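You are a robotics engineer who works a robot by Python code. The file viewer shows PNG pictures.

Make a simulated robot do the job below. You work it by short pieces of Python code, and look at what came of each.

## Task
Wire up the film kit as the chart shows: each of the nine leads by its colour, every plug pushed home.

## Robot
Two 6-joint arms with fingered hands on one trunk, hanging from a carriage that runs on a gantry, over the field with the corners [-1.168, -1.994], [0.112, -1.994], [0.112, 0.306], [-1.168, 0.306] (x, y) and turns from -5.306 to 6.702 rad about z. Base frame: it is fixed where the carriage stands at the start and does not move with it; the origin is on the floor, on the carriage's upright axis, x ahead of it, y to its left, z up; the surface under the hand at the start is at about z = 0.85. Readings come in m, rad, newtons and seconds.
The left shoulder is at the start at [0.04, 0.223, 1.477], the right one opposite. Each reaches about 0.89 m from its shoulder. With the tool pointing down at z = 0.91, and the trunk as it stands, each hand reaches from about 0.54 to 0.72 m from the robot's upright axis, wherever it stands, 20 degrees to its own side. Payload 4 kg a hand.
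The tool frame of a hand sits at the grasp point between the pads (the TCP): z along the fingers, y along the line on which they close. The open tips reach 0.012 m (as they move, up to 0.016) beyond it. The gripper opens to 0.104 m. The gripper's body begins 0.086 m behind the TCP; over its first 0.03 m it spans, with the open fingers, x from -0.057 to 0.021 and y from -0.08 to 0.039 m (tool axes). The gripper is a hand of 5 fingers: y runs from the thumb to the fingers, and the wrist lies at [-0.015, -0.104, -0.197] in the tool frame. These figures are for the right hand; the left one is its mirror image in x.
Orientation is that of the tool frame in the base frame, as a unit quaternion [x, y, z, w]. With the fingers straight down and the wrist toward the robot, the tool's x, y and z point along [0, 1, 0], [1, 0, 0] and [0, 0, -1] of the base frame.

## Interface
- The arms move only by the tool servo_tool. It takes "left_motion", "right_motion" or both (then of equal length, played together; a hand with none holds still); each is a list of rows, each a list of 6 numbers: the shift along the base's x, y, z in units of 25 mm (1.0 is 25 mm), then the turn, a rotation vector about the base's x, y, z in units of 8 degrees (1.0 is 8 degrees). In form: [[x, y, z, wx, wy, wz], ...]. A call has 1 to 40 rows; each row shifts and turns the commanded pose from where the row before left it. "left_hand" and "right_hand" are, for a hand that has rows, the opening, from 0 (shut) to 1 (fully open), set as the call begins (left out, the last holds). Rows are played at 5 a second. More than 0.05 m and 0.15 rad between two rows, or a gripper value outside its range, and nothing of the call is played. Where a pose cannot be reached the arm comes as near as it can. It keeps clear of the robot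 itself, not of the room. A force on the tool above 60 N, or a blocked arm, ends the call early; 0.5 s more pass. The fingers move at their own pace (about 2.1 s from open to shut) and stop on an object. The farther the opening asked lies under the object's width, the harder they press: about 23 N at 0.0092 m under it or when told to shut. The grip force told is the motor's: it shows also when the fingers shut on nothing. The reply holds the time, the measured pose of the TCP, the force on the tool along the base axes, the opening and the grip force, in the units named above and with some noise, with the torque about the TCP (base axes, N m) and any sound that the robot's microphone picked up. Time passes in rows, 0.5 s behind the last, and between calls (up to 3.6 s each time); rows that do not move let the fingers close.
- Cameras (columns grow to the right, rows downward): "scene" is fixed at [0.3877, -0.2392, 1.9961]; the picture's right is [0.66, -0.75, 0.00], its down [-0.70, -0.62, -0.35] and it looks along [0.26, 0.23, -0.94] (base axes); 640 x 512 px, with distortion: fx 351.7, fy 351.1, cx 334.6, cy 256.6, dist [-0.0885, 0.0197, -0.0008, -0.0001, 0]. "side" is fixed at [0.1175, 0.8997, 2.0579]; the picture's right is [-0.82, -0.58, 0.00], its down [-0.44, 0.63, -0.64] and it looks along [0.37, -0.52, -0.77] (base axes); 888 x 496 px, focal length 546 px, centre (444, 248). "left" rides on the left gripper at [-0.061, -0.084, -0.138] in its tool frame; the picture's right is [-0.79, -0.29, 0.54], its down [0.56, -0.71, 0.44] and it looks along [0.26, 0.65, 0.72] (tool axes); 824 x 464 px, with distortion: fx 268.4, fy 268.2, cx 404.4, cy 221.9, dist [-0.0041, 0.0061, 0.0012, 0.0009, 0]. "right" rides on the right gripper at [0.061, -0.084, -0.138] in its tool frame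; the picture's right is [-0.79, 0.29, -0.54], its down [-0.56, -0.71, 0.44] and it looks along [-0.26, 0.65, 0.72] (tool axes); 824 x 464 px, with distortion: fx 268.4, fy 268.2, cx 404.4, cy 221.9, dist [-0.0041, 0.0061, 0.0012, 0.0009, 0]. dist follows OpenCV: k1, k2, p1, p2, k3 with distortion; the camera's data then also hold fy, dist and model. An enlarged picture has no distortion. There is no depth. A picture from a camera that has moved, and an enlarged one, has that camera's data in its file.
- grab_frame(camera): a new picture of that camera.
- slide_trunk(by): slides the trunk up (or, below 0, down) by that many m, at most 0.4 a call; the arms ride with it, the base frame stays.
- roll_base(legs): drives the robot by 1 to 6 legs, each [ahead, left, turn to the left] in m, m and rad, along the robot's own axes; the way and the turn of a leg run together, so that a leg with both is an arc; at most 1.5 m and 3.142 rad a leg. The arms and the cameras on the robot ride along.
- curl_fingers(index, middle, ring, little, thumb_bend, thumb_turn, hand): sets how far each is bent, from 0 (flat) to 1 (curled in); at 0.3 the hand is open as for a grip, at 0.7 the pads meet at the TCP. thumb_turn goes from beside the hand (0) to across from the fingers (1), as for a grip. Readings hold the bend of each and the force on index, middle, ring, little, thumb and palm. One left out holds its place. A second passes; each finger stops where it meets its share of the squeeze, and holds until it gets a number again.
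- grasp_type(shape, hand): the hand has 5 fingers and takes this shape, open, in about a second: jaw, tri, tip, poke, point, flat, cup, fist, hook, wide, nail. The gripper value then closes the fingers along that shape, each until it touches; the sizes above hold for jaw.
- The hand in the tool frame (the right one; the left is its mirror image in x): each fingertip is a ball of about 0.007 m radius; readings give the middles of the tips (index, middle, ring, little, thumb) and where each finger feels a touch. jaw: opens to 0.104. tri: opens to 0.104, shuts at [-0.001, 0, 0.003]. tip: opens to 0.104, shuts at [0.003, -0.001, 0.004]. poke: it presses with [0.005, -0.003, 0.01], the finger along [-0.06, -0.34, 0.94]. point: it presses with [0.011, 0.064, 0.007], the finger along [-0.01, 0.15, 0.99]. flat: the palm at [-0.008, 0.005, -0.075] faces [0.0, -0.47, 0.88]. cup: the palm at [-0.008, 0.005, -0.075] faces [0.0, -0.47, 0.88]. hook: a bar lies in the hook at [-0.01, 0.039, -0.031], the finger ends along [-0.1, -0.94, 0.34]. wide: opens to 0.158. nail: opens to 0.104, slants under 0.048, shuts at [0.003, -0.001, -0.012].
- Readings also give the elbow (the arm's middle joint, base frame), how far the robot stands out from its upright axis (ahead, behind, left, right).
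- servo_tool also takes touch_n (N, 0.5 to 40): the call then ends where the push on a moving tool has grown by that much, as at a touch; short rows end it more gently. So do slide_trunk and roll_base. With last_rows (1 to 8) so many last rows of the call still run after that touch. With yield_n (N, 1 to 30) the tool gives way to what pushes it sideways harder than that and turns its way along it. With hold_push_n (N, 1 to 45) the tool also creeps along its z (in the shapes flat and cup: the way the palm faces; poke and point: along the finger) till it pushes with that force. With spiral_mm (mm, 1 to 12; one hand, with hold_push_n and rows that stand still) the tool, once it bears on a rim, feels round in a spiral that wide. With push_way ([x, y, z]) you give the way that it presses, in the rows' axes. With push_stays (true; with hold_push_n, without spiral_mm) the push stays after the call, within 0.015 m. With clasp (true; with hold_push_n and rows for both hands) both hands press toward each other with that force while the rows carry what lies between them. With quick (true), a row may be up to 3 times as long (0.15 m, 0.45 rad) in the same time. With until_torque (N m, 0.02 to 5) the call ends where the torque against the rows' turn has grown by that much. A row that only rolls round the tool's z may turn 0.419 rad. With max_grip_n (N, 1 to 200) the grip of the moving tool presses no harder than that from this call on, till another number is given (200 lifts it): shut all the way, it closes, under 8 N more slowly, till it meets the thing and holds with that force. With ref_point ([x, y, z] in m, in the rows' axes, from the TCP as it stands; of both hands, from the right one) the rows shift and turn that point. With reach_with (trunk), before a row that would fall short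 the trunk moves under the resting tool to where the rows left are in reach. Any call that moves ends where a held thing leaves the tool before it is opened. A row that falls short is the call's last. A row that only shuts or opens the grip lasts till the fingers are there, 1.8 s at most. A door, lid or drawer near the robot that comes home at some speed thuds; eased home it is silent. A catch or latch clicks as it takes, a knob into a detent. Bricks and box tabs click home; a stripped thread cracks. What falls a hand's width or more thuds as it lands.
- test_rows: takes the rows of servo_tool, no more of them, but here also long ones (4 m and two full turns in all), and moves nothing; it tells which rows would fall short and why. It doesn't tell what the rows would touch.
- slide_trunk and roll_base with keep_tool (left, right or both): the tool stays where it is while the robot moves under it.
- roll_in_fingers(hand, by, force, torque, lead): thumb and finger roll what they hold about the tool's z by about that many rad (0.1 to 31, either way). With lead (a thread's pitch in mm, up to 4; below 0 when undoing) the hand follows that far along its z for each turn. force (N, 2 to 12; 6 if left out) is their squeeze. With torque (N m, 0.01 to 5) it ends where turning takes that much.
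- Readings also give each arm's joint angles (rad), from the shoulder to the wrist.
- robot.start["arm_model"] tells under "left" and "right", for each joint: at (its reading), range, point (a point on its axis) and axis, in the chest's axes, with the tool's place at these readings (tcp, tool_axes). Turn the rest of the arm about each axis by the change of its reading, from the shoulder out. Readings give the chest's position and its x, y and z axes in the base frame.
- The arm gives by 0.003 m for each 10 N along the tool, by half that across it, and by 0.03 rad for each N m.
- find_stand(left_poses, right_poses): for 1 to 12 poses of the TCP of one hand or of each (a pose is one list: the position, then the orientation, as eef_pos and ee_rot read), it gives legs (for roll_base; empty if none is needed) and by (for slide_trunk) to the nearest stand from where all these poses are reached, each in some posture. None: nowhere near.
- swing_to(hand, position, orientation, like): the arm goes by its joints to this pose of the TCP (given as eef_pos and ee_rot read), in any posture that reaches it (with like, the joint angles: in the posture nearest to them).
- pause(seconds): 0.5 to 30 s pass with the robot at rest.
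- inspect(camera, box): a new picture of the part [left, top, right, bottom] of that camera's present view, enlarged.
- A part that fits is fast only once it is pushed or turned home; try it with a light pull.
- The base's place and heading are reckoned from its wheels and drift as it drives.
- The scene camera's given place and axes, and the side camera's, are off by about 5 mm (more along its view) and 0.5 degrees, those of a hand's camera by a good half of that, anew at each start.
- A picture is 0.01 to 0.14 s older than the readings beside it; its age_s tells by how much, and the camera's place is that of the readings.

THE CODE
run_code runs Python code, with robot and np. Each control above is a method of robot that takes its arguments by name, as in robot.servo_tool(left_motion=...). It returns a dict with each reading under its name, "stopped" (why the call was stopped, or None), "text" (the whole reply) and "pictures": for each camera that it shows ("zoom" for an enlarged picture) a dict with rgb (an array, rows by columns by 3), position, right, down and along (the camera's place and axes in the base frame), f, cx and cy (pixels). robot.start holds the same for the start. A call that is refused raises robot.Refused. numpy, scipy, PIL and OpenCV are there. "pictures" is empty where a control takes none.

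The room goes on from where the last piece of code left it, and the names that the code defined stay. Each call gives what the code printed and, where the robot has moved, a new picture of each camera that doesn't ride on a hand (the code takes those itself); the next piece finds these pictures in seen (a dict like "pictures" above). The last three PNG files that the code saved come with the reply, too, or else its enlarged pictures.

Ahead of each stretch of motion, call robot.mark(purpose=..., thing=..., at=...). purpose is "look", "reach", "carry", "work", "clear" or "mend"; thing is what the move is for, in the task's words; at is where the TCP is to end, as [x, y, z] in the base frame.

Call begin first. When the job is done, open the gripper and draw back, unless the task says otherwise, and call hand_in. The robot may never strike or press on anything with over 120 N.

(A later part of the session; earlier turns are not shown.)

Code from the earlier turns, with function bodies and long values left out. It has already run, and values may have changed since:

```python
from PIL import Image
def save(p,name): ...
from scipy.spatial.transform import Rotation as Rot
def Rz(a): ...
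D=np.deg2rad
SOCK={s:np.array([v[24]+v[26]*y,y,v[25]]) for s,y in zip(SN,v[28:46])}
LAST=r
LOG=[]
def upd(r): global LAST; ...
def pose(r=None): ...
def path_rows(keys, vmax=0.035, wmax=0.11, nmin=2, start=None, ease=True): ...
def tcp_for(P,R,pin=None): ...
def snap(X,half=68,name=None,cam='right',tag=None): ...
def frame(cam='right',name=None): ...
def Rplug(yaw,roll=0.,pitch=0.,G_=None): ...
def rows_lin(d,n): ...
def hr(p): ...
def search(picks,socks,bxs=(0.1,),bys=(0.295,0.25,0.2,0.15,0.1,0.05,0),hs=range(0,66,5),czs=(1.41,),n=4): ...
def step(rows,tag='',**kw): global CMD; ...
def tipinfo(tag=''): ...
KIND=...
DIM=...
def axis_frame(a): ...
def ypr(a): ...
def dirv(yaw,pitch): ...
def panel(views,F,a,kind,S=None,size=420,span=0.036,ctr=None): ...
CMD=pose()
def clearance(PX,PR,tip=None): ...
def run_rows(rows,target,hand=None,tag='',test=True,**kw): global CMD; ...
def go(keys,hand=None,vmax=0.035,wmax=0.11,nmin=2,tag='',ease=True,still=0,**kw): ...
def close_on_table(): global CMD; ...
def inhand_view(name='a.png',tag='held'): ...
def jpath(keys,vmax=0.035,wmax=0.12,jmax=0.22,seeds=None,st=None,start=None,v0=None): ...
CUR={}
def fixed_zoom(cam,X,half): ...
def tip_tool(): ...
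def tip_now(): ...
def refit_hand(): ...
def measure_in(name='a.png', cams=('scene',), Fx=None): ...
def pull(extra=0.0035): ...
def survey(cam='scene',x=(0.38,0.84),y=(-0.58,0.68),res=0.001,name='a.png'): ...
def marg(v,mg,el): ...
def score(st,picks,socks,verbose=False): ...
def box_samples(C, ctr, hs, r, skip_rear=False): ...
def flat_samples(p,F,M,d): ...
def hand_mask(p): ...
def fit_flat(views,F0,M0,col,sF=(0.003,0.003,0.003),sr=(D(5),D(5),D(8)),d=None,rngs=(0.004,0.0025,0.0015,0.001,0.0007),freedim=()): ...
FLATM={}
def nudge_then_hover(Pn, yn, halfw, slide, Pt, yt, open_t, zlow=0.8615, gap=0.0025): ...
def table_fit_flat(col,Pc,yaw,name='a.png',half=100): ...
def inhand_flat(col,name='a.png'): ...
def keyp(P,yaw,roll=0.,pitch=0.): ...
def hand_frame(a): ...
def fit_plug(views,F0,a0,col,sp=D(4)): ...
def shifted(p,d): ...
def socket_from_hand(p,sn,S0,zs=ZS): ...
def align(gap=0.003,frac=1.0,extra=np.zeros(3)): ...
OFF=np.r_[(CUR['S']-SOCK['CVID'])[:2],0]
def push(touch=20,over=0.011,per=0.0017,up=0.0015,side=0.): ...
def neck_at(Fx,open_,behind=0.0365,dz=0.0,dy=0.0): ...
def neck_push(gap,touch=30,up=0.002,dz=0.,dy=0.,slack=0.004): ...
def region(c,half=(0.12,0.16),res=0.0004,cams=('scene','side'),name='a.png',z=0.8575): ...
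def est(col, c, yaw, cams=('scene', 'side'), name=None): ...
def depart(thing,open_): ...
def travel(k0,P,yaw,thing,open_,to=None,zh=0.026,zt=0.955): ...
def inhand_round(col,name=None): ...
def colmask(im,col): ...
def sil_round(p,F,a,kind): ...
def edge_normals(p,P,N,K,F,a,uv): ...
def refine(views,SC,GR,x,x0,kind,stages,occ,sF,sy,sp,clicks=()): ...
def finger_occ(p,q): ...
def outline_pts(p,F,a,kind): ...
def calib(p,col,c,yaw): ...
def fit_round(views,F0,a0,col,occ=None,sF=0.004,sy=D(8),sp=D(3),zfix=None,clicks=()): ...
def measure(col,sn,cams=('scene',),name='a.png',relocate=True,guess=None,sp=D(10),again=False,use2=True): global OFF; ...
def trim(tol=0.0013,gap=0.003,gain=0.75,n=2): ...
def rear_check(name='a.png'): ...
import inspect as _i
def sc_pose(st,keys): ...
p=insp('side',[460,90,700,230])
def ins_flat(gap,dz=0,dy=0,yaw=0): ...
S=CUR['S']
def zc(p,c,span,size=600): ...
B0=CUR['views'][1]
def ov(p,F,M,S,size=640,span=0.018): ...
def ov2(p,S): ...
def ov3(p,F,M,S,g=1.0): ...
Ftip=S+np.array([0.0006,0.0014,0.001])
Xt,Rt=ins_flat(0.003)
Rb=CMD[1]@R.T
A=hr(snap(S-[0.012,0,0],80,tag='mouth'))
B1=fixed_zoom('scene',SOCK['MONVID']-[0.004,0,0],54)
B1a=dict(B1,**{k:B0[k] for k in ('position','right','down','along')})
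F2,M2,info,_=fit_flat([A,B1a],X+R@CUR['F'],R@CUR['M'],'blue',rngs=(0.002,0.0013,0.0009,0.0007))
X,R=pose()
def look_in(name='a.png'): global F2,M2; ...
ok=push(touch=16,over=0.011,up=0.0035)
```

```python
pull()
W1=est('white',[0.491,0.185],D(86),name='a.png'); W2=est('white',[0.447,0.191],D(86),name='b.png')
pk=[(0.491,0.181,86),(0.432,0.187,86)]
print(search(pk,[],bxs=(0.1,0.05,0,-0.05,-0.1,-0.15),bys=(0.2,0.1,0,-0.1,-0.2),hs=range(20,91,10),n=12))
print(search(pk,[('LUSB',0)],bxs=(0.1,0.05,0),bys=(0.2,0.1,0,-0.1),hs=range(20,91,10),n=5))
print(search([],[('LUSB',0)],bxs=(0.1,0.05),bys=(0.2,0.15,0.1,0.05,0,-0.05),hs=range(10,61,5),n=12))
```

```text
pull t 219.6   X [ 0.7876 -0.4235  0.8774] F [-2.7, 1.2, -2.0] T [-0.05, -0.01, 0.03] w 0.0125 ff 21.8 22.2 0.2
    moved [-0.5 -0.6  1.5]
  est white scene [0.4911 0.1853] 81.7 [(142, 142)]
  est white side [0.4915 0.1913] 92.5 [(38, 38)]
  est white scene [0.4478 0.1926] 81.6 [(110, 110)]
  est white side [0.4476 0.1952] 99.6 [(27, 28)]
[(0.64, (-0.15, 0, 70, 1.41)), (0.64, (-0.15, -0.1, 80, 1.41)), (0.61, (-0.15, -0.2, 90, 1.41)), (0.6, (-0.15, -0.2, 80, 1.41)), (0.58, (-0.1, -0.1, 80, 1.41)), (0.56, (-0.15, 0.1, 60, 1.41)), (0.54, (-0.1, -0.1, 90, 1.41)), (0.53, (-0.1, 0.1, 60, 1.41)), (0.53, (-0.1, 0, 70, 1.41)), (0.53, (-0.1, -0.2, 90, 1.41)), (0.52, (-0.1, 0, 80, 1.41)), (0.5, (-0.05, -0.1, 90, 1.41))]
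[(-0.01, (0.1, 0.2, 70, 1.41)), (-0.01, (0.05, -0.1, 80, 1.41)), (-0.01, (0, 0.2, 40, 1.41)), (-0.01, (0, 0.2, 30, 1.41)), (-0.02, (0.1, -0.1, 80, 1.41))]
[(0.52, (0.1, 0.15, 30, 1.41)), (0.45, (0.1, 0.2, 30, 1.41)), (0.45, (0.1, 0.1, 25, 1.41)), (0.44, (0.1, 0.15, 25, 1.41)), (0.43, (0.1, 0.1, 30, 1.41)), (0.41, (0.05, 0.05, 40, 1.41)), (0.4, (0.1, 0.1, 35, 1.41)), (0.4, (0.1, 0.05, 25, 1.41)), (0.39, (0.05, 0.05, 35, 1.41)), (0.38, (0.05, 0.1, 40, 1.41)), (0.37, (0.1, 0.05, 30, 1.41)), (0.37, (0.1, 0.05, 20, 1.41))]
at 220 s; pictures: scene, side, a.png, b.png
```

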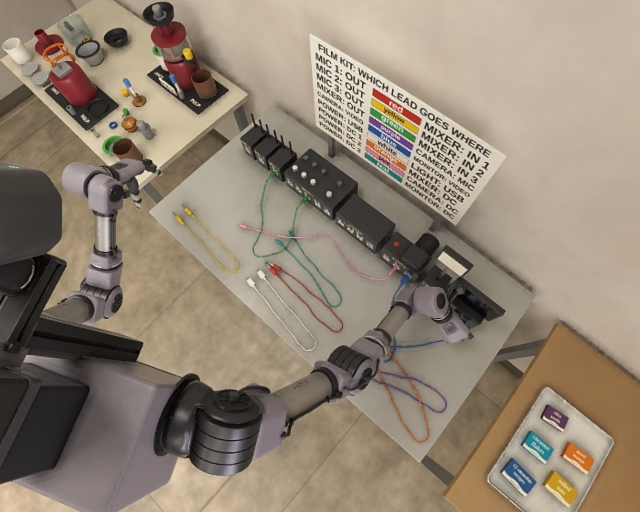

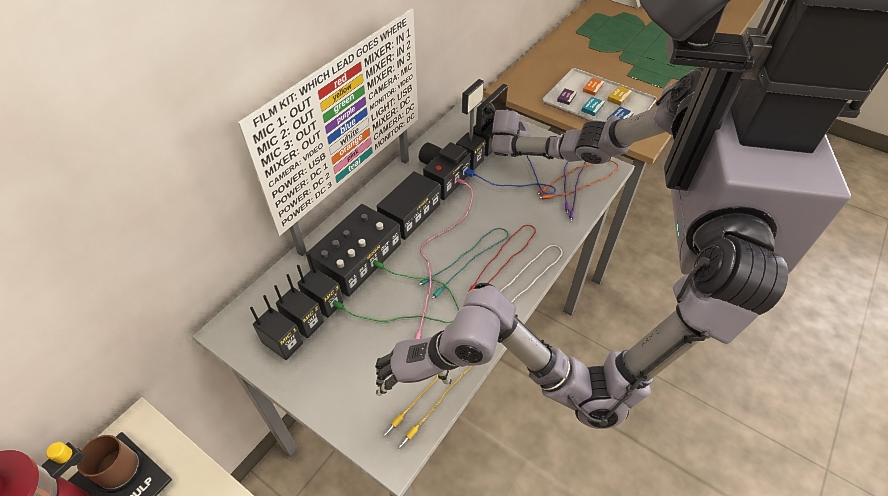

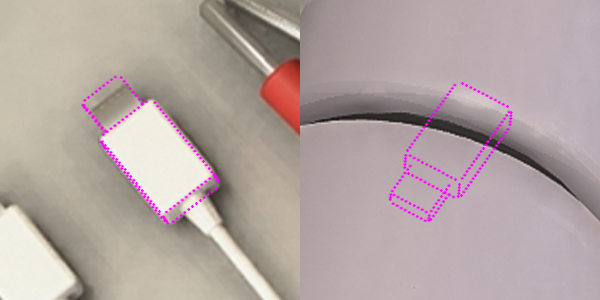

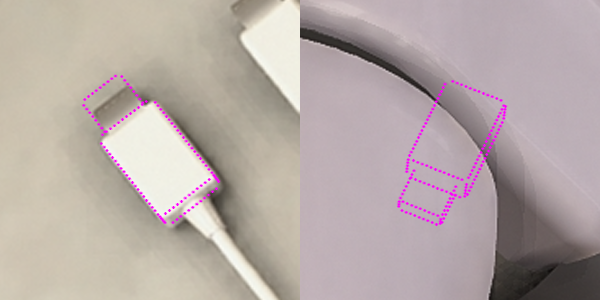

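```python
X0=pose()[0]; step(rows_lin([-0.004,0,0],2)+[[0]*6]*2,'pull'); print(np.round((pose()[0]-X0)*1000,1),LAST['right_mean force'])
look_in()
print(search([(0.491,0.181,82),(0.432,0.187,82)],[],bxs=(0,-0.05,-0.1),bys=(0.2,0.15,0.1,0.05),hs=range(40,76,5),n=20))
```

```text
pull t 220.5   X [ 0.7864 -0.4205  0.8793] F [5.7, -0.3, -3.6] T [0.02, 0.14, 0.0] w 0.0109 ff 22.5 26.7 0.1
[-1.2  3.   1.9] [4.91, -0.18, -3.41]
   tip-S [8.3 0.3 1.3] [0.4 0.7 0.8] [(84, 96), (58, 59)]
[(0.53, (-0.1, 0.05, 70, 1.41)), (0.52, (-0.1, 0.15, 55, 1.41)), (0.51, (-0.1, 0.2, 50, 1.41)), (0.51, (-0.1, 0.1, 65, 1.41)), (0.5, (-0.1, 0.1, 60, 1.41)), (0.49, (-0.1, 0.05, 75, 1.41)), (0.49, (-0.1, 0.05, 65, 1.41)), (0.48, (-0.1, 0.2, 55, 1.41)), (0.48, (-0.1, 0.15, 60, 1.41)), (0.47, (-0.1, 0.1, 70, 1.41)), (0.46, (-0.1, 0.2, 45, 1.41)), (0.44, (-0.05, 0.05, 75, 1.41)), (0.44, (-0.1, 0.15, 65, 1.41)), (0.42, (-0.05, 0.15, 60, 1.41)), (0.42, (-0.05, 0.1, 70, 1.41)), (0.41, (-0.05, 0.2, 55, 1.41)), (0.41, (-0.05, 0.2, 50, 1.41)), (0.41, (-0.05, 0.1, 65, 1.41)), (0.41, (-0.1, 0.15, 50, 1.41)), (0.4, (-0.05, 0.15, 65, 1.41))]
at 221 s; pictures: scene, side, a.png
```

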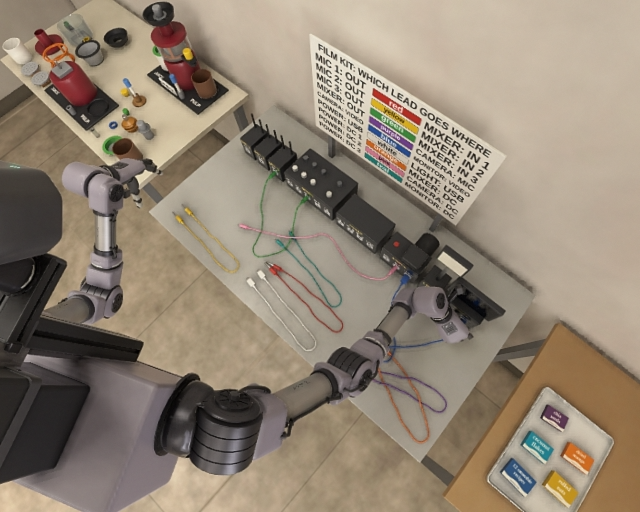

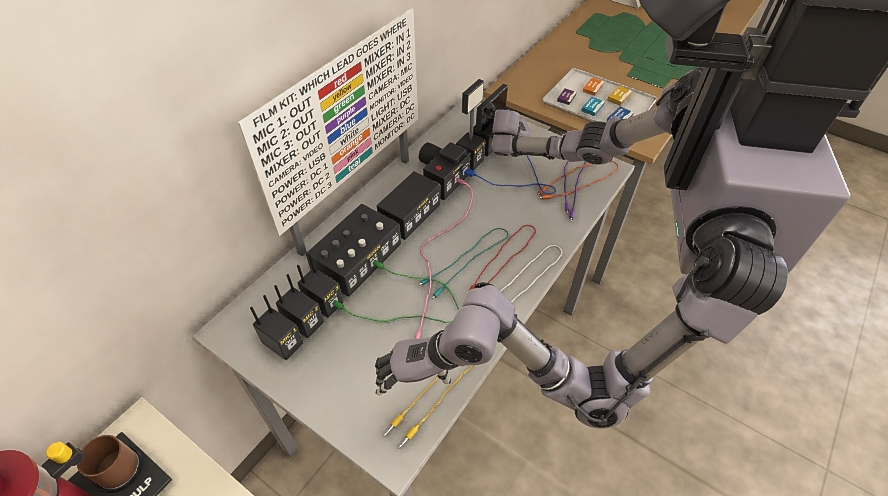

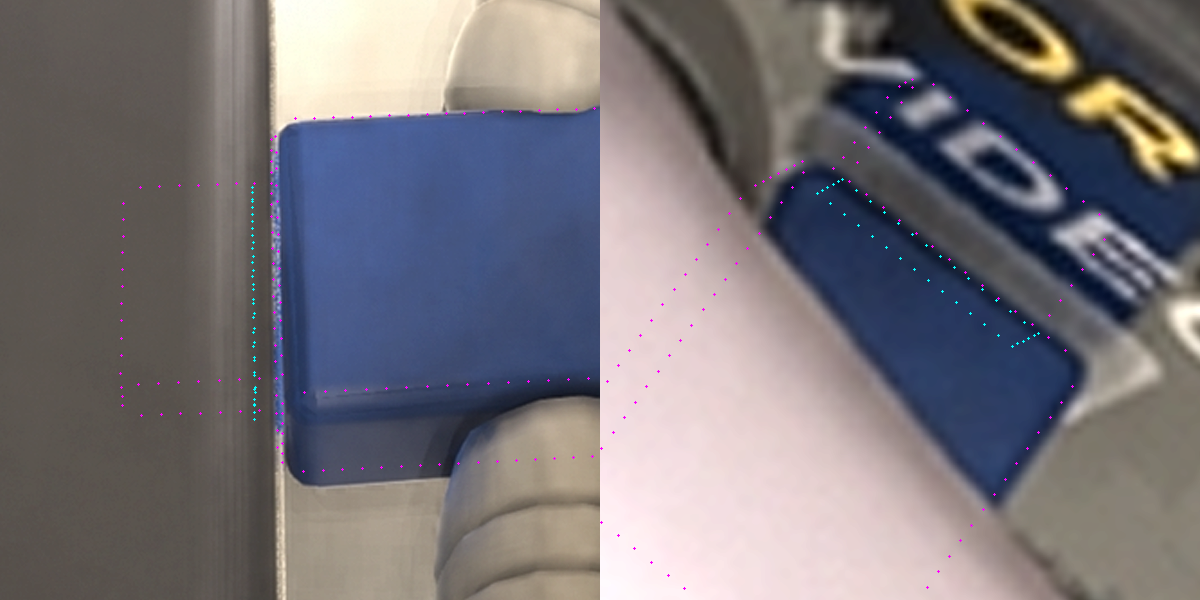

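```python
k0=depart('blue lead',0.29)
travel(k0,np.array([0.4478,0.1885]),D(82),'white lead, first plug',0.29,to=(-0.05,0.15,D(60)))
frame(); p=hr(snap(np.array([0.468,0.195,0.853]),130,tag='white table')); save(p,'a.png')
T=region((0.74,-0.30),(0.09,0.16),0.0004,name='b.png')
```

```text
open t 223.5   X [ 0.786  -0.4226  0.8781] F [0.0, -0.1, -0.5] T [0.0, 0.01, 0.03] w 0.0311 ff 0.1 0.3 0.1
  path {'n': 13, 'margin': 0.34, 'min_q6': 1.21, 'max_q2': 0.62, 'elbow_z': 1.124, 'end': [-0.61, 0.31, 2.15, -0.38, -1.28, 1.86]} clear ((0.001, 0, 2, 0), 0.042)
Traceback (most recent call last):
  File "code130", line 2, in <module>
    travel(k0,np.array([0.4478,0.1885]),D(82),'white lead, first plug',0.29,to=(-0.05,0.15,D(60)))
    ~~~~~~^^^^^^^^^^^^^^^^^^^^^^^^^^^^^^^^^^^^^^^^^^^^^^^^^^^^^^^^^^^^^^^^^^^^^^^^^^^^^^^^^^^^^^^^
  File "code86", line 22, in travel
    jgo([k0,(mid,Rm),kb],hand=open_,tag='travel',vmax=0.04,wmax=0.13); drive(*to)
    ~~~^^^^^^^^^^^^^^^^^^^^^^^^^^^^^^^^^^^^^^^^^^^^^^^^^^^^^^^^^^^^^^
  File "code56", line 31, in jgo
    assert c[0][0]>minclear and info['elbow_z']>0.96 and info['margin']>-0.003 and len(rows)+still<=40
           ^^^^^^^^^^^^^^^^^^^^^^^^^^^^^^^^^^^^^^^^^^^^^^^^^^^^^^^^^^^^^^^^^^^^^^^^^^^^^^^^^^^^^^^^^^^
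AssertionError
at 223 s; pictures: scene, side
```

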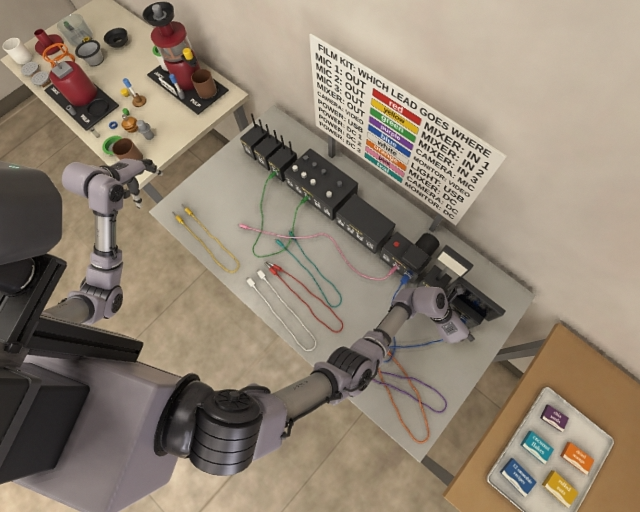

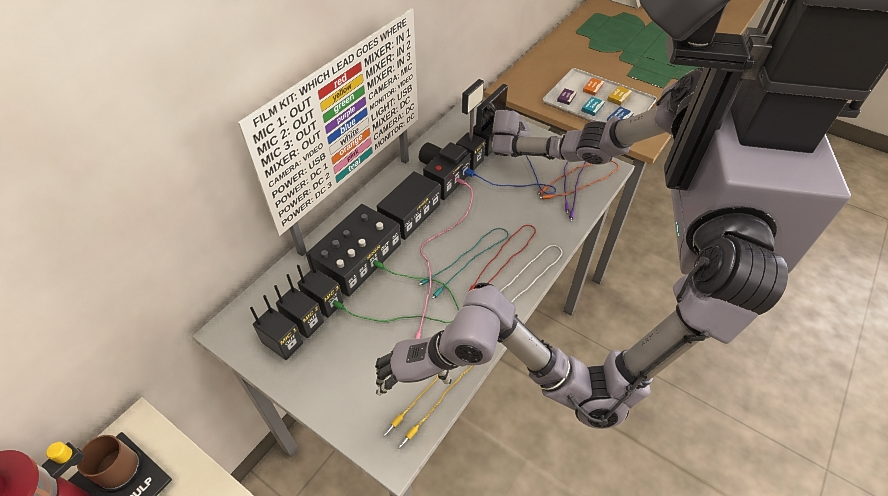

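```python
def jgo(keys,hand=None,tag='',still=0,vmax=0.035,wmax=0.12,jmax=0.22,seeds=None,tip=None,dry=False,minclear=0.002,**kw):
    rows,PX,PR,info=jpath(keys,vmax,wmax,jmax,seeds); c=clearance(PX[1:],PR[1:],tip); c0=clearance(PX[:1],PR[:1],tip)[0][0]; print('  path',info,'clear',c)
    if dry: return
    assert c[0][0]>=min(minclear,c0) and info['elbow_z']>0.96 and info['margin']>-0.003 and len(rows)+still<=40
    return run_rows(rows+[[0]*6]*still,keys[-1],hand,tag,**kw)
travel(k0,np.array([0.4478,0.1885]),D(82),'white lead, first plug',0.29,to=(-0.05,0.15,D(60)))
frame(); p=hr(snap(np.array([0.468,0.195,0.853]),130,tag='white table')); save(p,'a.png')
T=region((0.74,-0.30),(0.09,0.16),0.0004,name='b.png')
```

```text
path {'n': 13, 'margin': 0.34, 'min_q6': 1.21, 'max_q2': 0.62, 'elbow_z': 1.124, 'end': [-0.61, 0.31, 2.15, -0.38, -1.28, 1.86]} clear ((0.002, 0, 2, 0), 0.067)
travel t 226.6   X [ 0.5295 -0.2279  0.9298] F [0.4, 0.2, 0.3] T [0.0, 0.01, 0.0] w 0.0306 ff 0.1 0.0 0.1
    err mm [3.2 3.4 2.9] deg [ 0.4 -0.  -0. ]
leg [-0.025  0.191] 0.613 max x,y [0.09 0.15]
drive t 228.9   X [0.4574 0.1867 0.9298] F [-0.9, 0.0, -0.1] T [-0.03, -0.03, -0.02] w 0.0306 ff 0.0 0.1 0.1
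   stand [-0.0495, 0.1462, 1.046]
  path {'n': 5, 'margin': 0.37, 'min_q6': 1.11, 'max_q2': 0.33, 'elbow_z': 1.111, 'end': [-0.57, 0.23, 1.95, -0.45, -1.11, 1.88]} clear ((0.289, 0, 3, 0), 0.034)
hover t 230.3   X [0.4522 0.1849 0.8726] F [0.3, 0.1, 0.3] T [-0.02, 0.01, -0.02] w 0.0306 ff 0.0 0.1 0.0
    err mm [ 0.2 -1.4  0.7] deg [ 0.1 -0.1 -0.1]
    tips z [0.8855 0.8866] [ 0.0081  0.0212 -0.0122] [ 0.0013 -0.0226 -0.013 ] dist 0.0443 gf 0.1
at 230 s; pictures: scene, side, a.png, b.png
```

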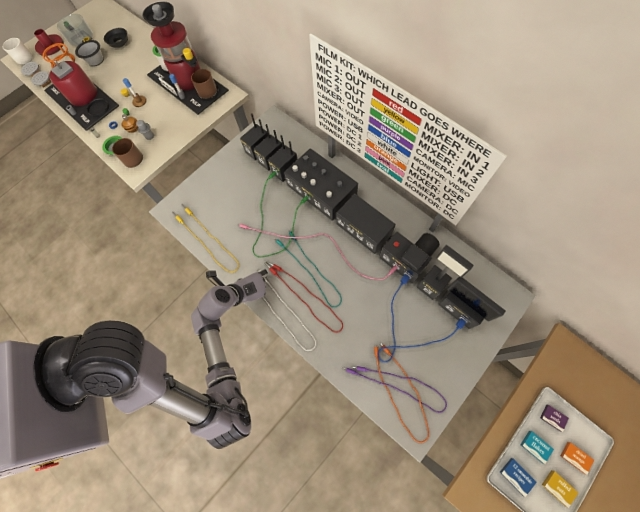

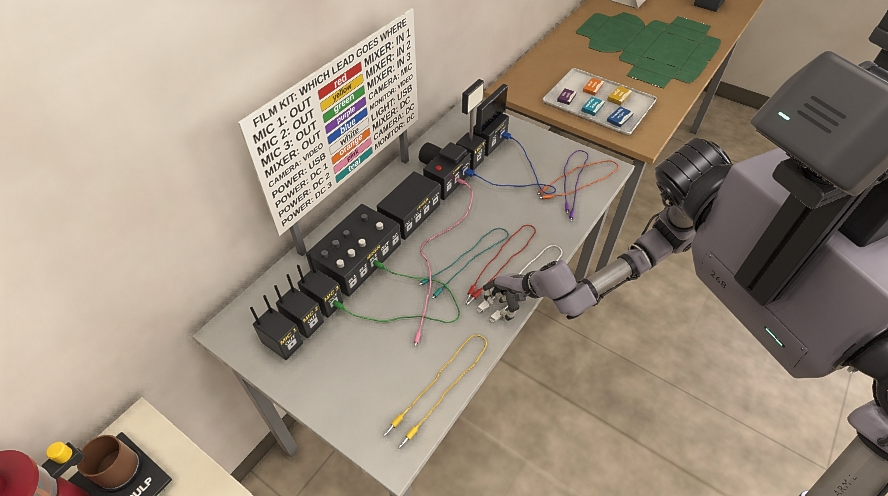

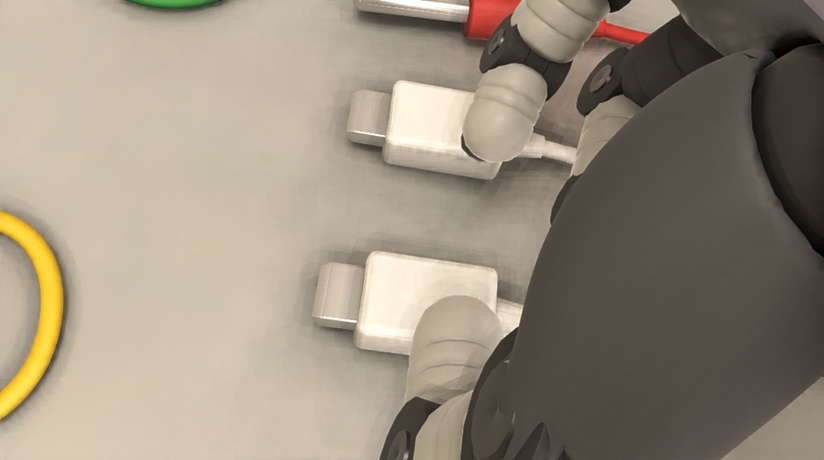

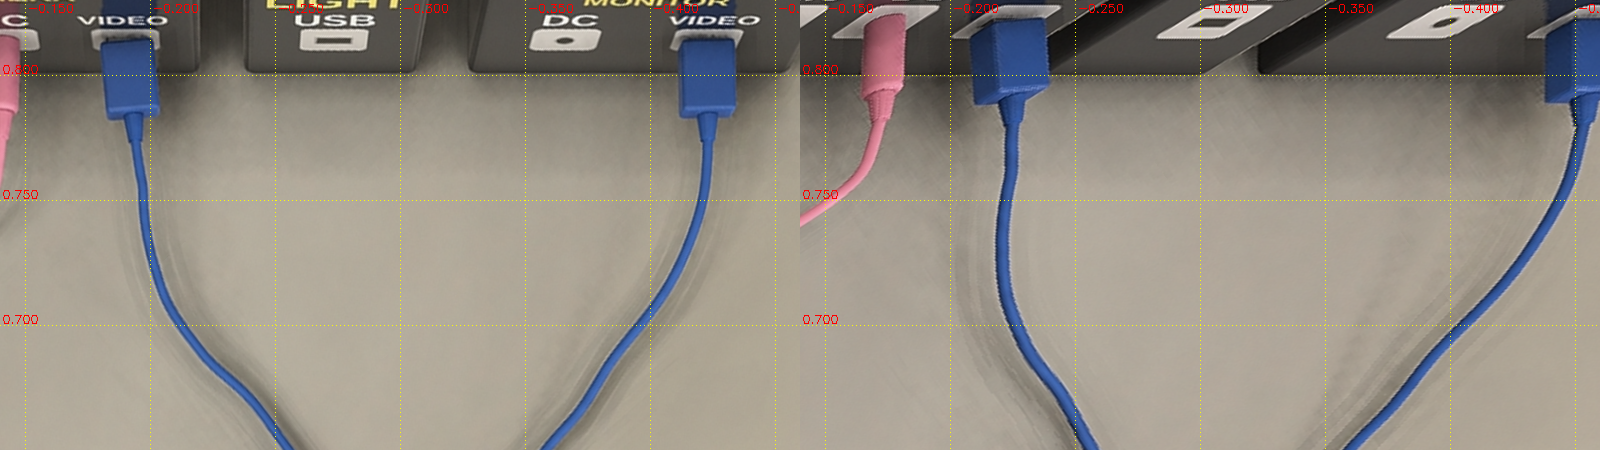

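```python
res={}
dd=dict(DIM['usb'],W=0.018,T=0.0105,L=0.028,lp=0.0095,w=0.0125,t=0.006)
ims=[]
for nm,c in (('w1',[0.4911,0.1853]),('w2',[0.4478,0.1926])):
    d=dict(dd); a0=dirv(D(82),0); Fw=np.r_[np.array(c)+OFF[:2],0]+0.014*a0; Mw=Rz(D(82))
    p=hr(snap(np.r_[c,0.854]+0.004*a0,80,tag='white'))
    for it in range(3):
        Fw[2]=0.8485+d['T']/2
        Fw,Mw,info,d=fit_flat([p],Fw,Mw,'white',d=d,sF=(0.004,0.004,0.00005),sr=(D(0.1),D(0.1),D(8)),freedim=() if it==0 else ('L','W','T','w','t','lp'),rngs=(0.004,0.0025,0.0015,0.001,0.0007) if it==0 else (0.0015,0.001,0.0007))
    print(nm,np.round(Fw,4),ypr(Mw[:,0]),info,{k:round(v*1000,1) for k,v in d.items()}); res[nm]=(Fw,Mw,d)
    sv=DIM['usb']; DIM['usb']=d; FLATM.update(M=Mw); ims.append(panel([p],Fw,Mw[:,0],'usb',size=600,span=0.028,ctr=Fw-0.009*Mw[:,0])); DIM['usb']=sv
Image.fromarray(np.hstack(ims)).save('a.png')
```

```text
w1 [0.4937 0.1975 0.8533] [81.5 -0. ] [(135, 137)] {'W': np.float64(19.0), 'T': np.float64(9.7), 'L': np.float64(27.9), 'w': np.float64(12.7), 't': np.float64(4.6), 'lp': np.float64(9.4), 'rb': 4.5}
w2 [0.4494 0.2041 0.853 ] [81.5 -0. ] [(112, 115)] {'W': np.float64(18.9), 'T': np.float64(9.1), 'L': np.float64(28.4), 'w': np.float64(12.6), 't': np.float64(4.6), 'lp': np.float64(9.5), 'rb': 4.5}
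at 230 s; pictures: a.png
```

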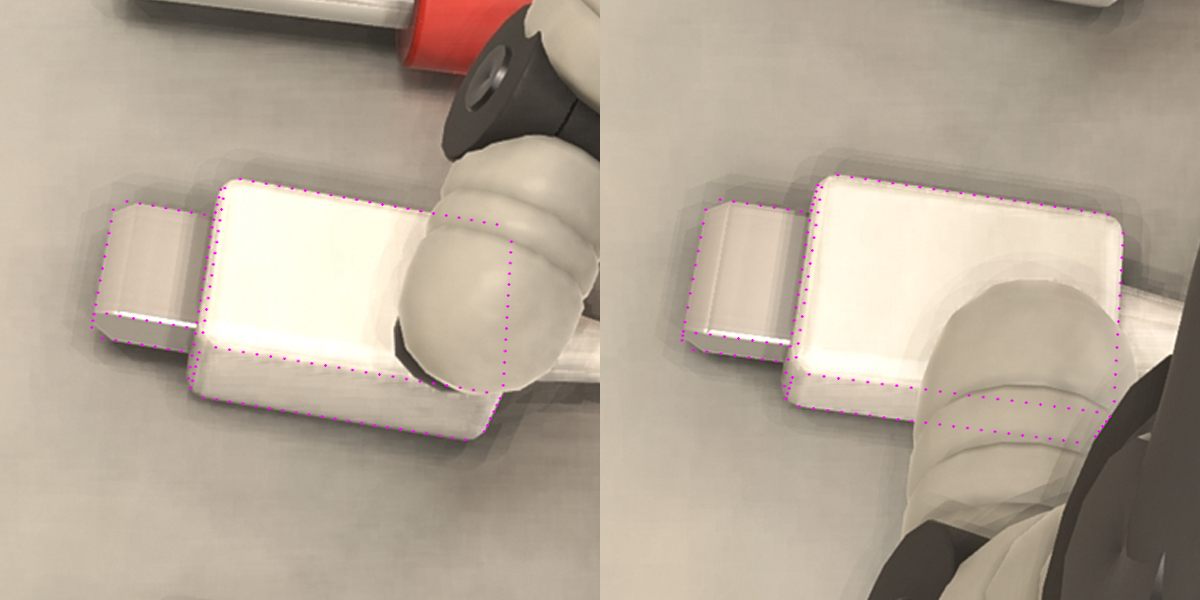

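```python
DIM['usb']=dict(W=0.0182,T=0.0108,L=0.028,w=0.0123,t=0.0049,lp=0.0095,rb=0.0054)
yw=D(81.5); a0=dirv(yw,0); Pn=res['w2'][0]-0.015*a0; Pt=res['w1'][0]-0.018*a0
nudge_then_hover(Pn,yw,0.0091,0.018,Pt,yw,0.29)
F,a=table_fit_flat('white',res['w1'][0]-0.014*a0,yw,half=130)
frame(); save(hr(snap(np.array([0.468,0.195,0.853]),150,tag='white table')),'b.png')
```

```text
down t 231.5   X [0.4446 0.1932 0.8525] F [0.4, -1.6, 7.1] T [-0.06, -0.31, -0.05] w 0.0308 ff 8.0 0.0 0.1
    err mm [0.7 0.3 3.9] deg [ 0.2 -0.6  0.1]
slide t 234.3   X [0.4926 0.1777 0.8721] F [-0.1, 0.2, 0.4] T [-0.01, 0.02, -0.01] w 0.031 ff 0.0 0.1 0.0
    err mm [-1.3 -1.5  0.2] deg [ 0.  -0.2 -0.1]
    tips z [0.8851 0.8861] [ 0.0081  0.0212 -0.0122] [ 0.0013 -0.0226 -0.013 ] dist 0.0443 gf 0.0
fit centre [0.4897 0.1854 0.8539] yaw 82.0 [(93, 103)]
at 234 s; pictures: scene, side, a.png, b.png
```

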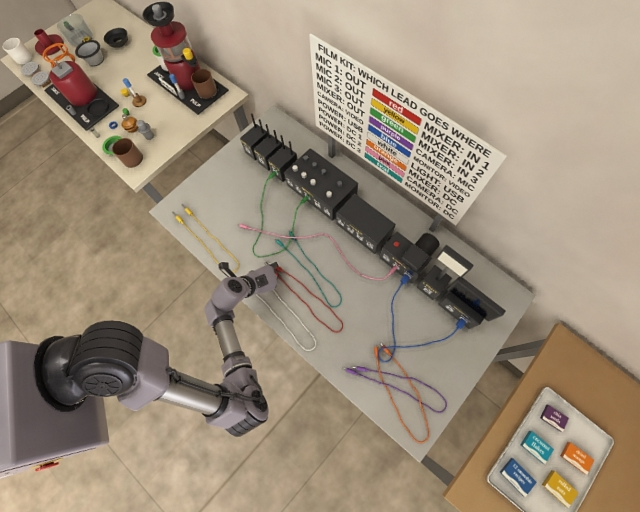

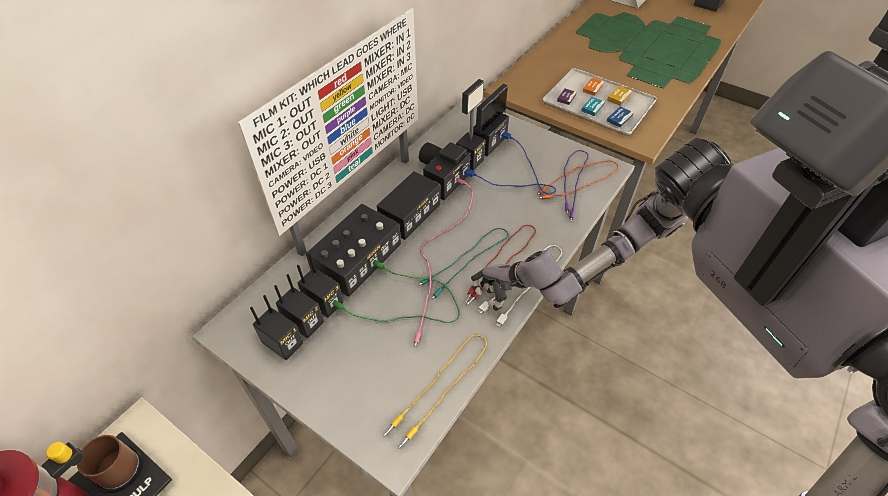

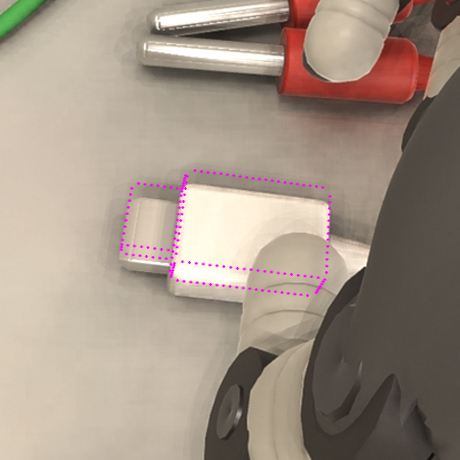

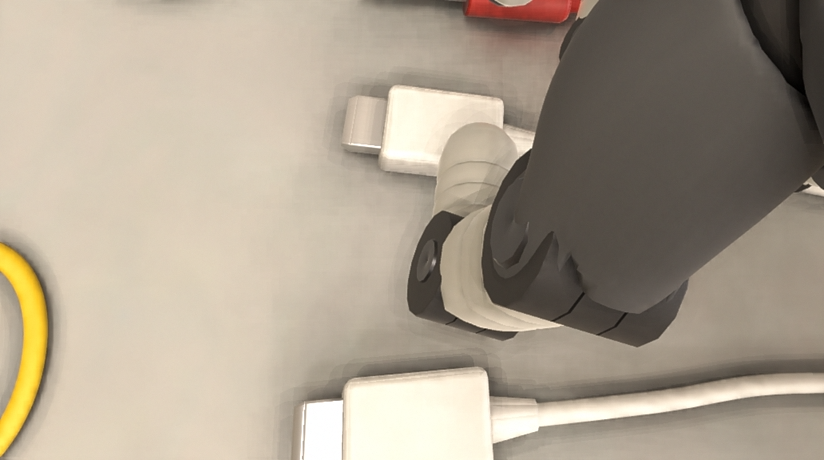

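```python
F,a=table_fit_flat('white',np.array([0.4865,0.1857]),yw,half=100)
F_2,a_2=table_fit_flat('white',np.array([0.428,0.194]),D(92),name='b.png',half=100)
print(axis_frame(a).T@(F_2-0.014*a_2-F))
```

```text
fit centre [0.487  0.1858 0.8539] yaw 82.2 [(114, 116)]
fit centre [0.4276 0.1937 0.8539] yaw 89.7 [(117, 118)]
[-0.01424219  0.05988021  0.00000831]
at 234 s; pictures: a.png, b.png
```

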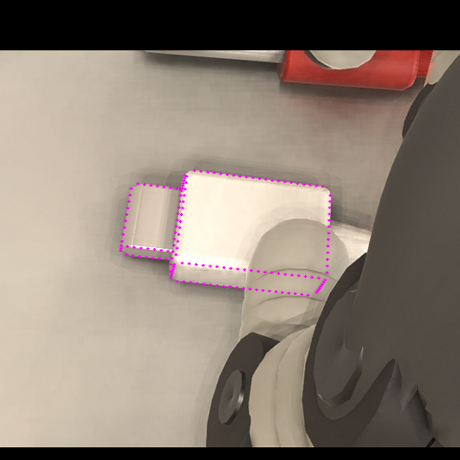

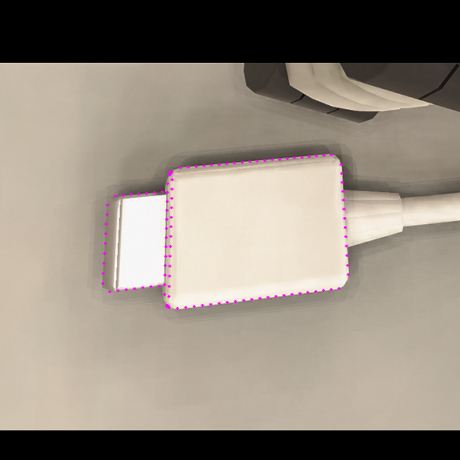

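```python
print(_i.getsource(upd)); print(type(LOG),len(LOG))
for r in LOG:
    try:
        t=r['right_touch']; ff=r['right_finger forces']; T=r['right_fingertips']
    except Exception as e: continue
    if isinstance(t,str):
        s=t
    else: s=str(t)
    if ff[0]>1.0 and r['right_width']>0.02 or ff[4]>1.0 and r['right_width']>0.02: print(r['time_s'],r['right_width'],ff[0],ff[4],s,T[0],T[4])
p=fixed_zoom('side',[0.5,0.18,0.87],60); save(p,'a.png')
```

```text
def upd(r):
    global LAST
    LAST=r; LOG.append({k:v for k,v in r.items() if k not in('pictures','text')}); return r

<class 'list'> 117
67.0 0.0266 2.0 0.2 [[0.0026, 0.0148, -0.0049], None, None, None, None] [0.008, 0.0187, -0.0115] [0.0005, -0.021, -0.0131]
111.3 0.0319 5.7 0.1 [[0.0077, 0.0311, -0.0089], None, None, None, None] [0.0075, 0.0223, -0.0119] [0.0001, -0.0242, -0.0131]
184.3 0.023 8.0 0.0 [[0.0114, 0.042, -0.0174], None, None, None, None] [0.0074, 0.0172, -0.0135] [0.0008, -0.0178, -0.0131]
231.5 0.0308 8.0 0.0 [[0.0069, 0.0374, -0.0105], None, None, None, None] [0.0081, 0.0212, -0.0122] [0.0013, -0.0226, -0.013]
at 234 s; pictures: a.png
```

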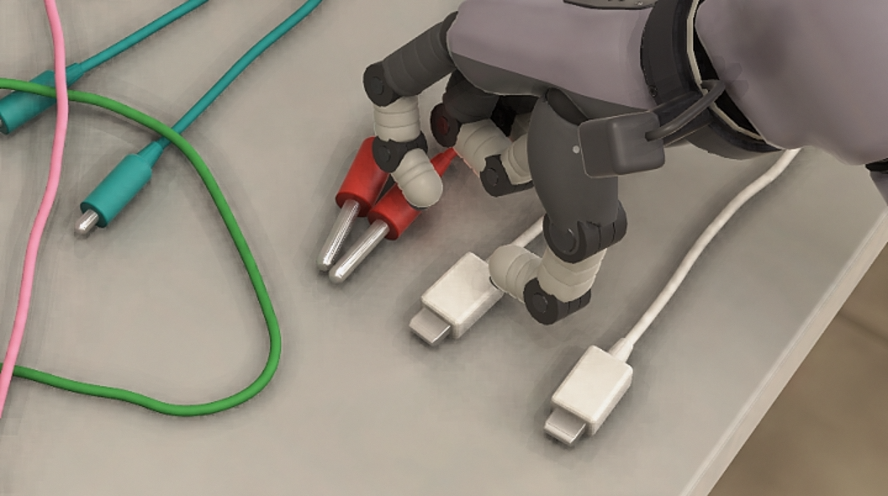

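```python
def touch_down(F,a,back=0.018,roll=0.,left=0.,open_=None,zt=0.859,touch=3.0,pitch=0.):
    yaw=np.arctan2(a[1],a[0]); R=Rplug(yaw,roll,pitch); fr=axis_frame(dirv(yaw,0)); P=F-back*a+left*fr[:,1]; P[2]=zt+0.010
    bias=pose()[0]-CMD[0]; bias[2]=0
    rows,PX,PR=path_rows([(tcp_for(P,R,np.array([0.0042,-0.0008,-0.0124]))-0.5*bias,R)],0.007,0.06,start=CMD,ease=False)
    rows+=rows_lin([0,0,-0.0195],13)
    step(rows,'touch',touch_n=touch,**({} if open_ is None else dict(right_hand=open_))); tipinfo(); print('   ',LAST['right_touch'])
    X,R=pose(); T=np.array(LAST['right_fingertips']); d=[np.round(fr.T@(X+R@T[i]-F)*1000,1) for i in(0,4)]; print('    index, thumb vs plug front',d)
    return d
d=touch_down(F,a,0.0175,D(-2),0.0005,0.228)
inhand_view('a.png');
```

```text
touch t 236.9 STOP stopped in row 10 (right hand): the force on the tool changed by as mu X [0.4853 0.1838 0.8506] F [-1.9, 0.6, 2.1] T [-0.04, -0.11, -0.02] w 0.0237 ff 2.0 0.0 0.1
    tips z [0.8637 0.8636] [ 0.0076  0.0181 -0.0116] [ 0.0003 -0.0198 -0.0132] dist 0.0386 gf 0.2
    [[0.0078, 0.038, -0.0097], None, None, None, None]
    index, thumb vs plug front [array([-18.1, -17.2,   9.8]), array([-15.5,  21.4,   9.7])]
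at 237 s; pictures: scene, side, a.png
```

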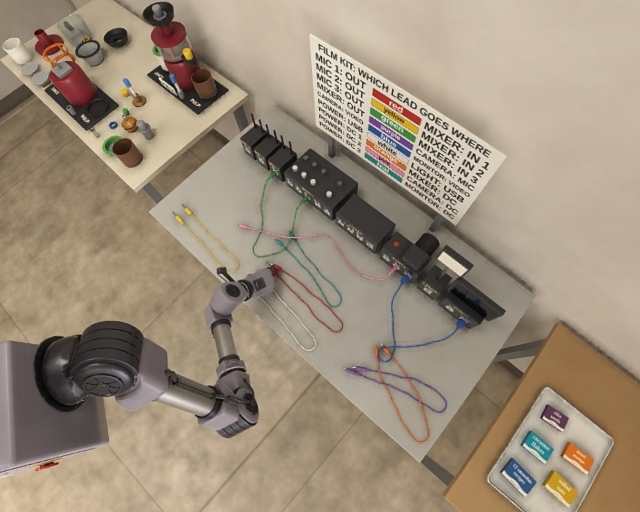

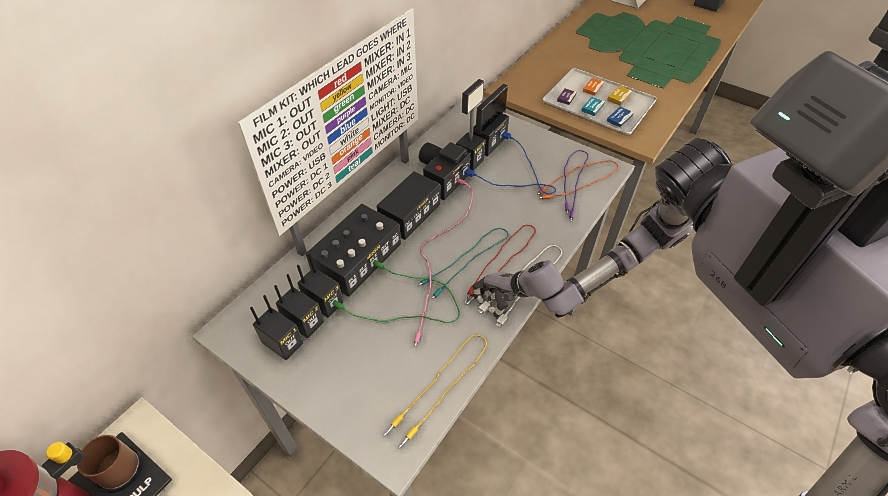

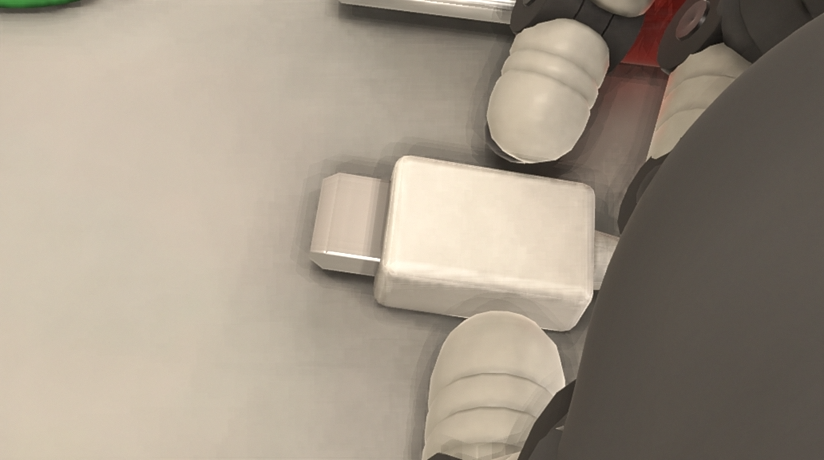

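```python
fr=axis_frame(a); L_=fr[:,1]
rows=rows_lin(-0.0075*L_+[0,0,-0.0008],3)+rows_lin(0.0055*L_+[0,0,-0.001],2)
step(rows,'ease'); tipinfo()
step(rows_lin([0,0,-0.009],6),'touch',touch_n=3); tipinfo(); print(LAST['right_touch'])
X,R=pose(); T=np.array(LAST['right_fingertips']); print([np.round(fr.T@(X+R@T[i]-F)*1000,1) for i in(0,4)])
inhand_view('a.png');
```

```text
ease t 238.3   X [0.4906 0.183  0.8481] F [-0.7, -0.8, 0.3] T [-0.01, 0.0, 0.0] w 0.0242 ff 0.1 0.0 0.1
    tips z [0.8605 0.8611] [ 0.0077  0.0186 -0.0109] [ 0.0003 -0.0198 -0.0132] dist 0.0392 gf 0.0
touch t 239.7 STOP stopped in row 5 (right hand): the force on the tool changed by as muc X [0.4888 0.1829 0.8449] F [-0.8, 0.1, 1.8] T [-0.02, 0.06, 0.03] w 0.0249 ff 0.0 2.2 0.1
    tips z [0.8583 0.858 ] [ 0.0075  0.0181 -0.0121] [ 0.0003 -0.0198 -0.0132] dist 0.0386 gf 0.0
[None, None, None, None, [-0.0043, -0.0144, -0.0058]]
[array([-18.7, -20.8,   4.4]), array([-16. ,  17.7,   4.1])]
at 240 s; pictures: scene, side, a.png
```

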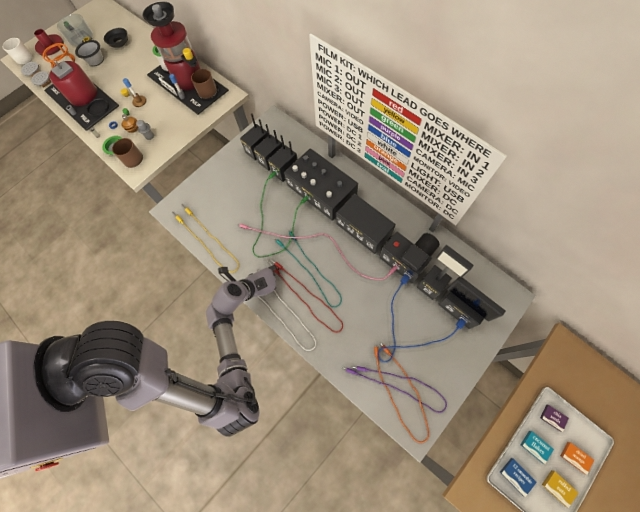

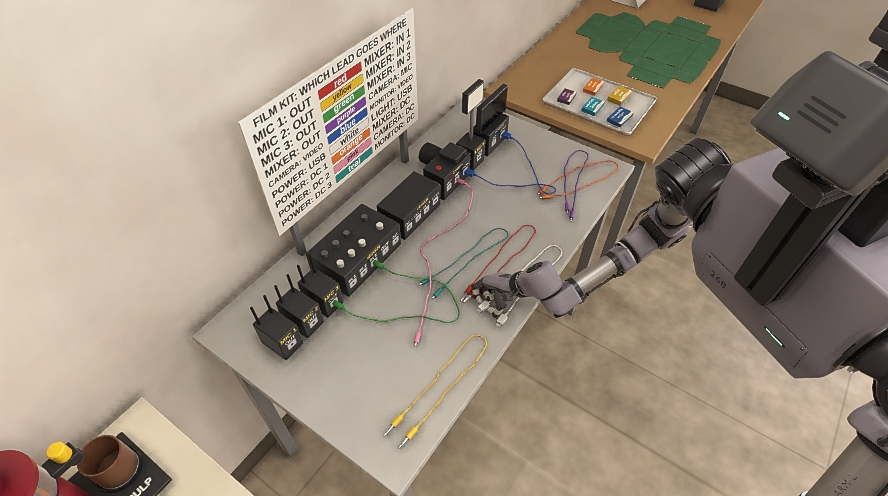

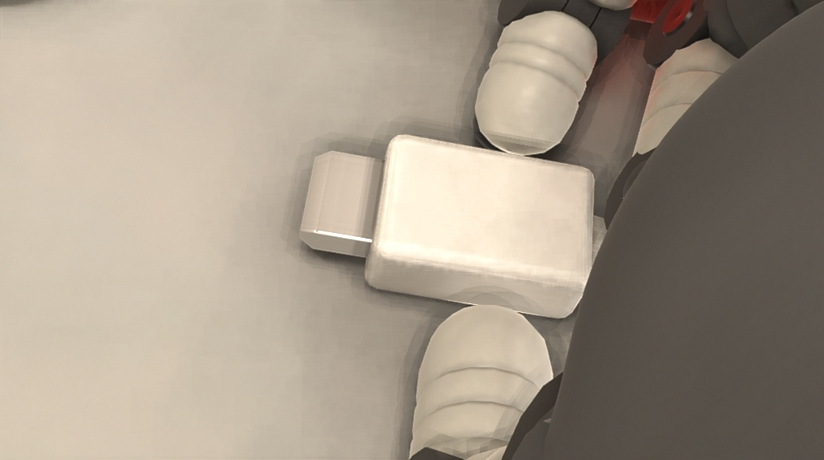

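```python
close_on_table()
robot.mark(purpose='carry',thing='white lead, first plug to LIGHT USB',at=[0.76,-0.272,0.887])
step(rows_lin([0,0,0.024],3),'lift',max_grip_n=200); tipinfo()
CUR.clear(); inhand_flat('white')
```

```text
close t 241.9   X [0.4885 0.183  0.8445] F [-1.2, 1.0, 4.0] T [-0.04, 0.05, 0.0] w 0.0146 ff 3.6 7.9 0.1
    tips z [0.858  0.8587] [ 0.0068  0.0122 -0.0123] [ 0.0007 -0.017  -0.0143] dist 0.0299 gf 5.3
lift t 243.0   X [0.4886 0.1828 0.8677] F [0.4, 0.0, -0.1] T [-0.01, -0.01, -0.01] w 0.0134 ff 8.4 8.4 0.0
    tips z [0.8812 0.8797] [ 0.0068  0.0122 -0.0123] [-0.0007 -0.0157 -0.0126] dist 0.0289 gf 10.2
in hand [(101, 111)] [18.1  0.  -3. ] [80.6  0.9 -3.5]
at 243 s; pictures: scene, side, a.png
```

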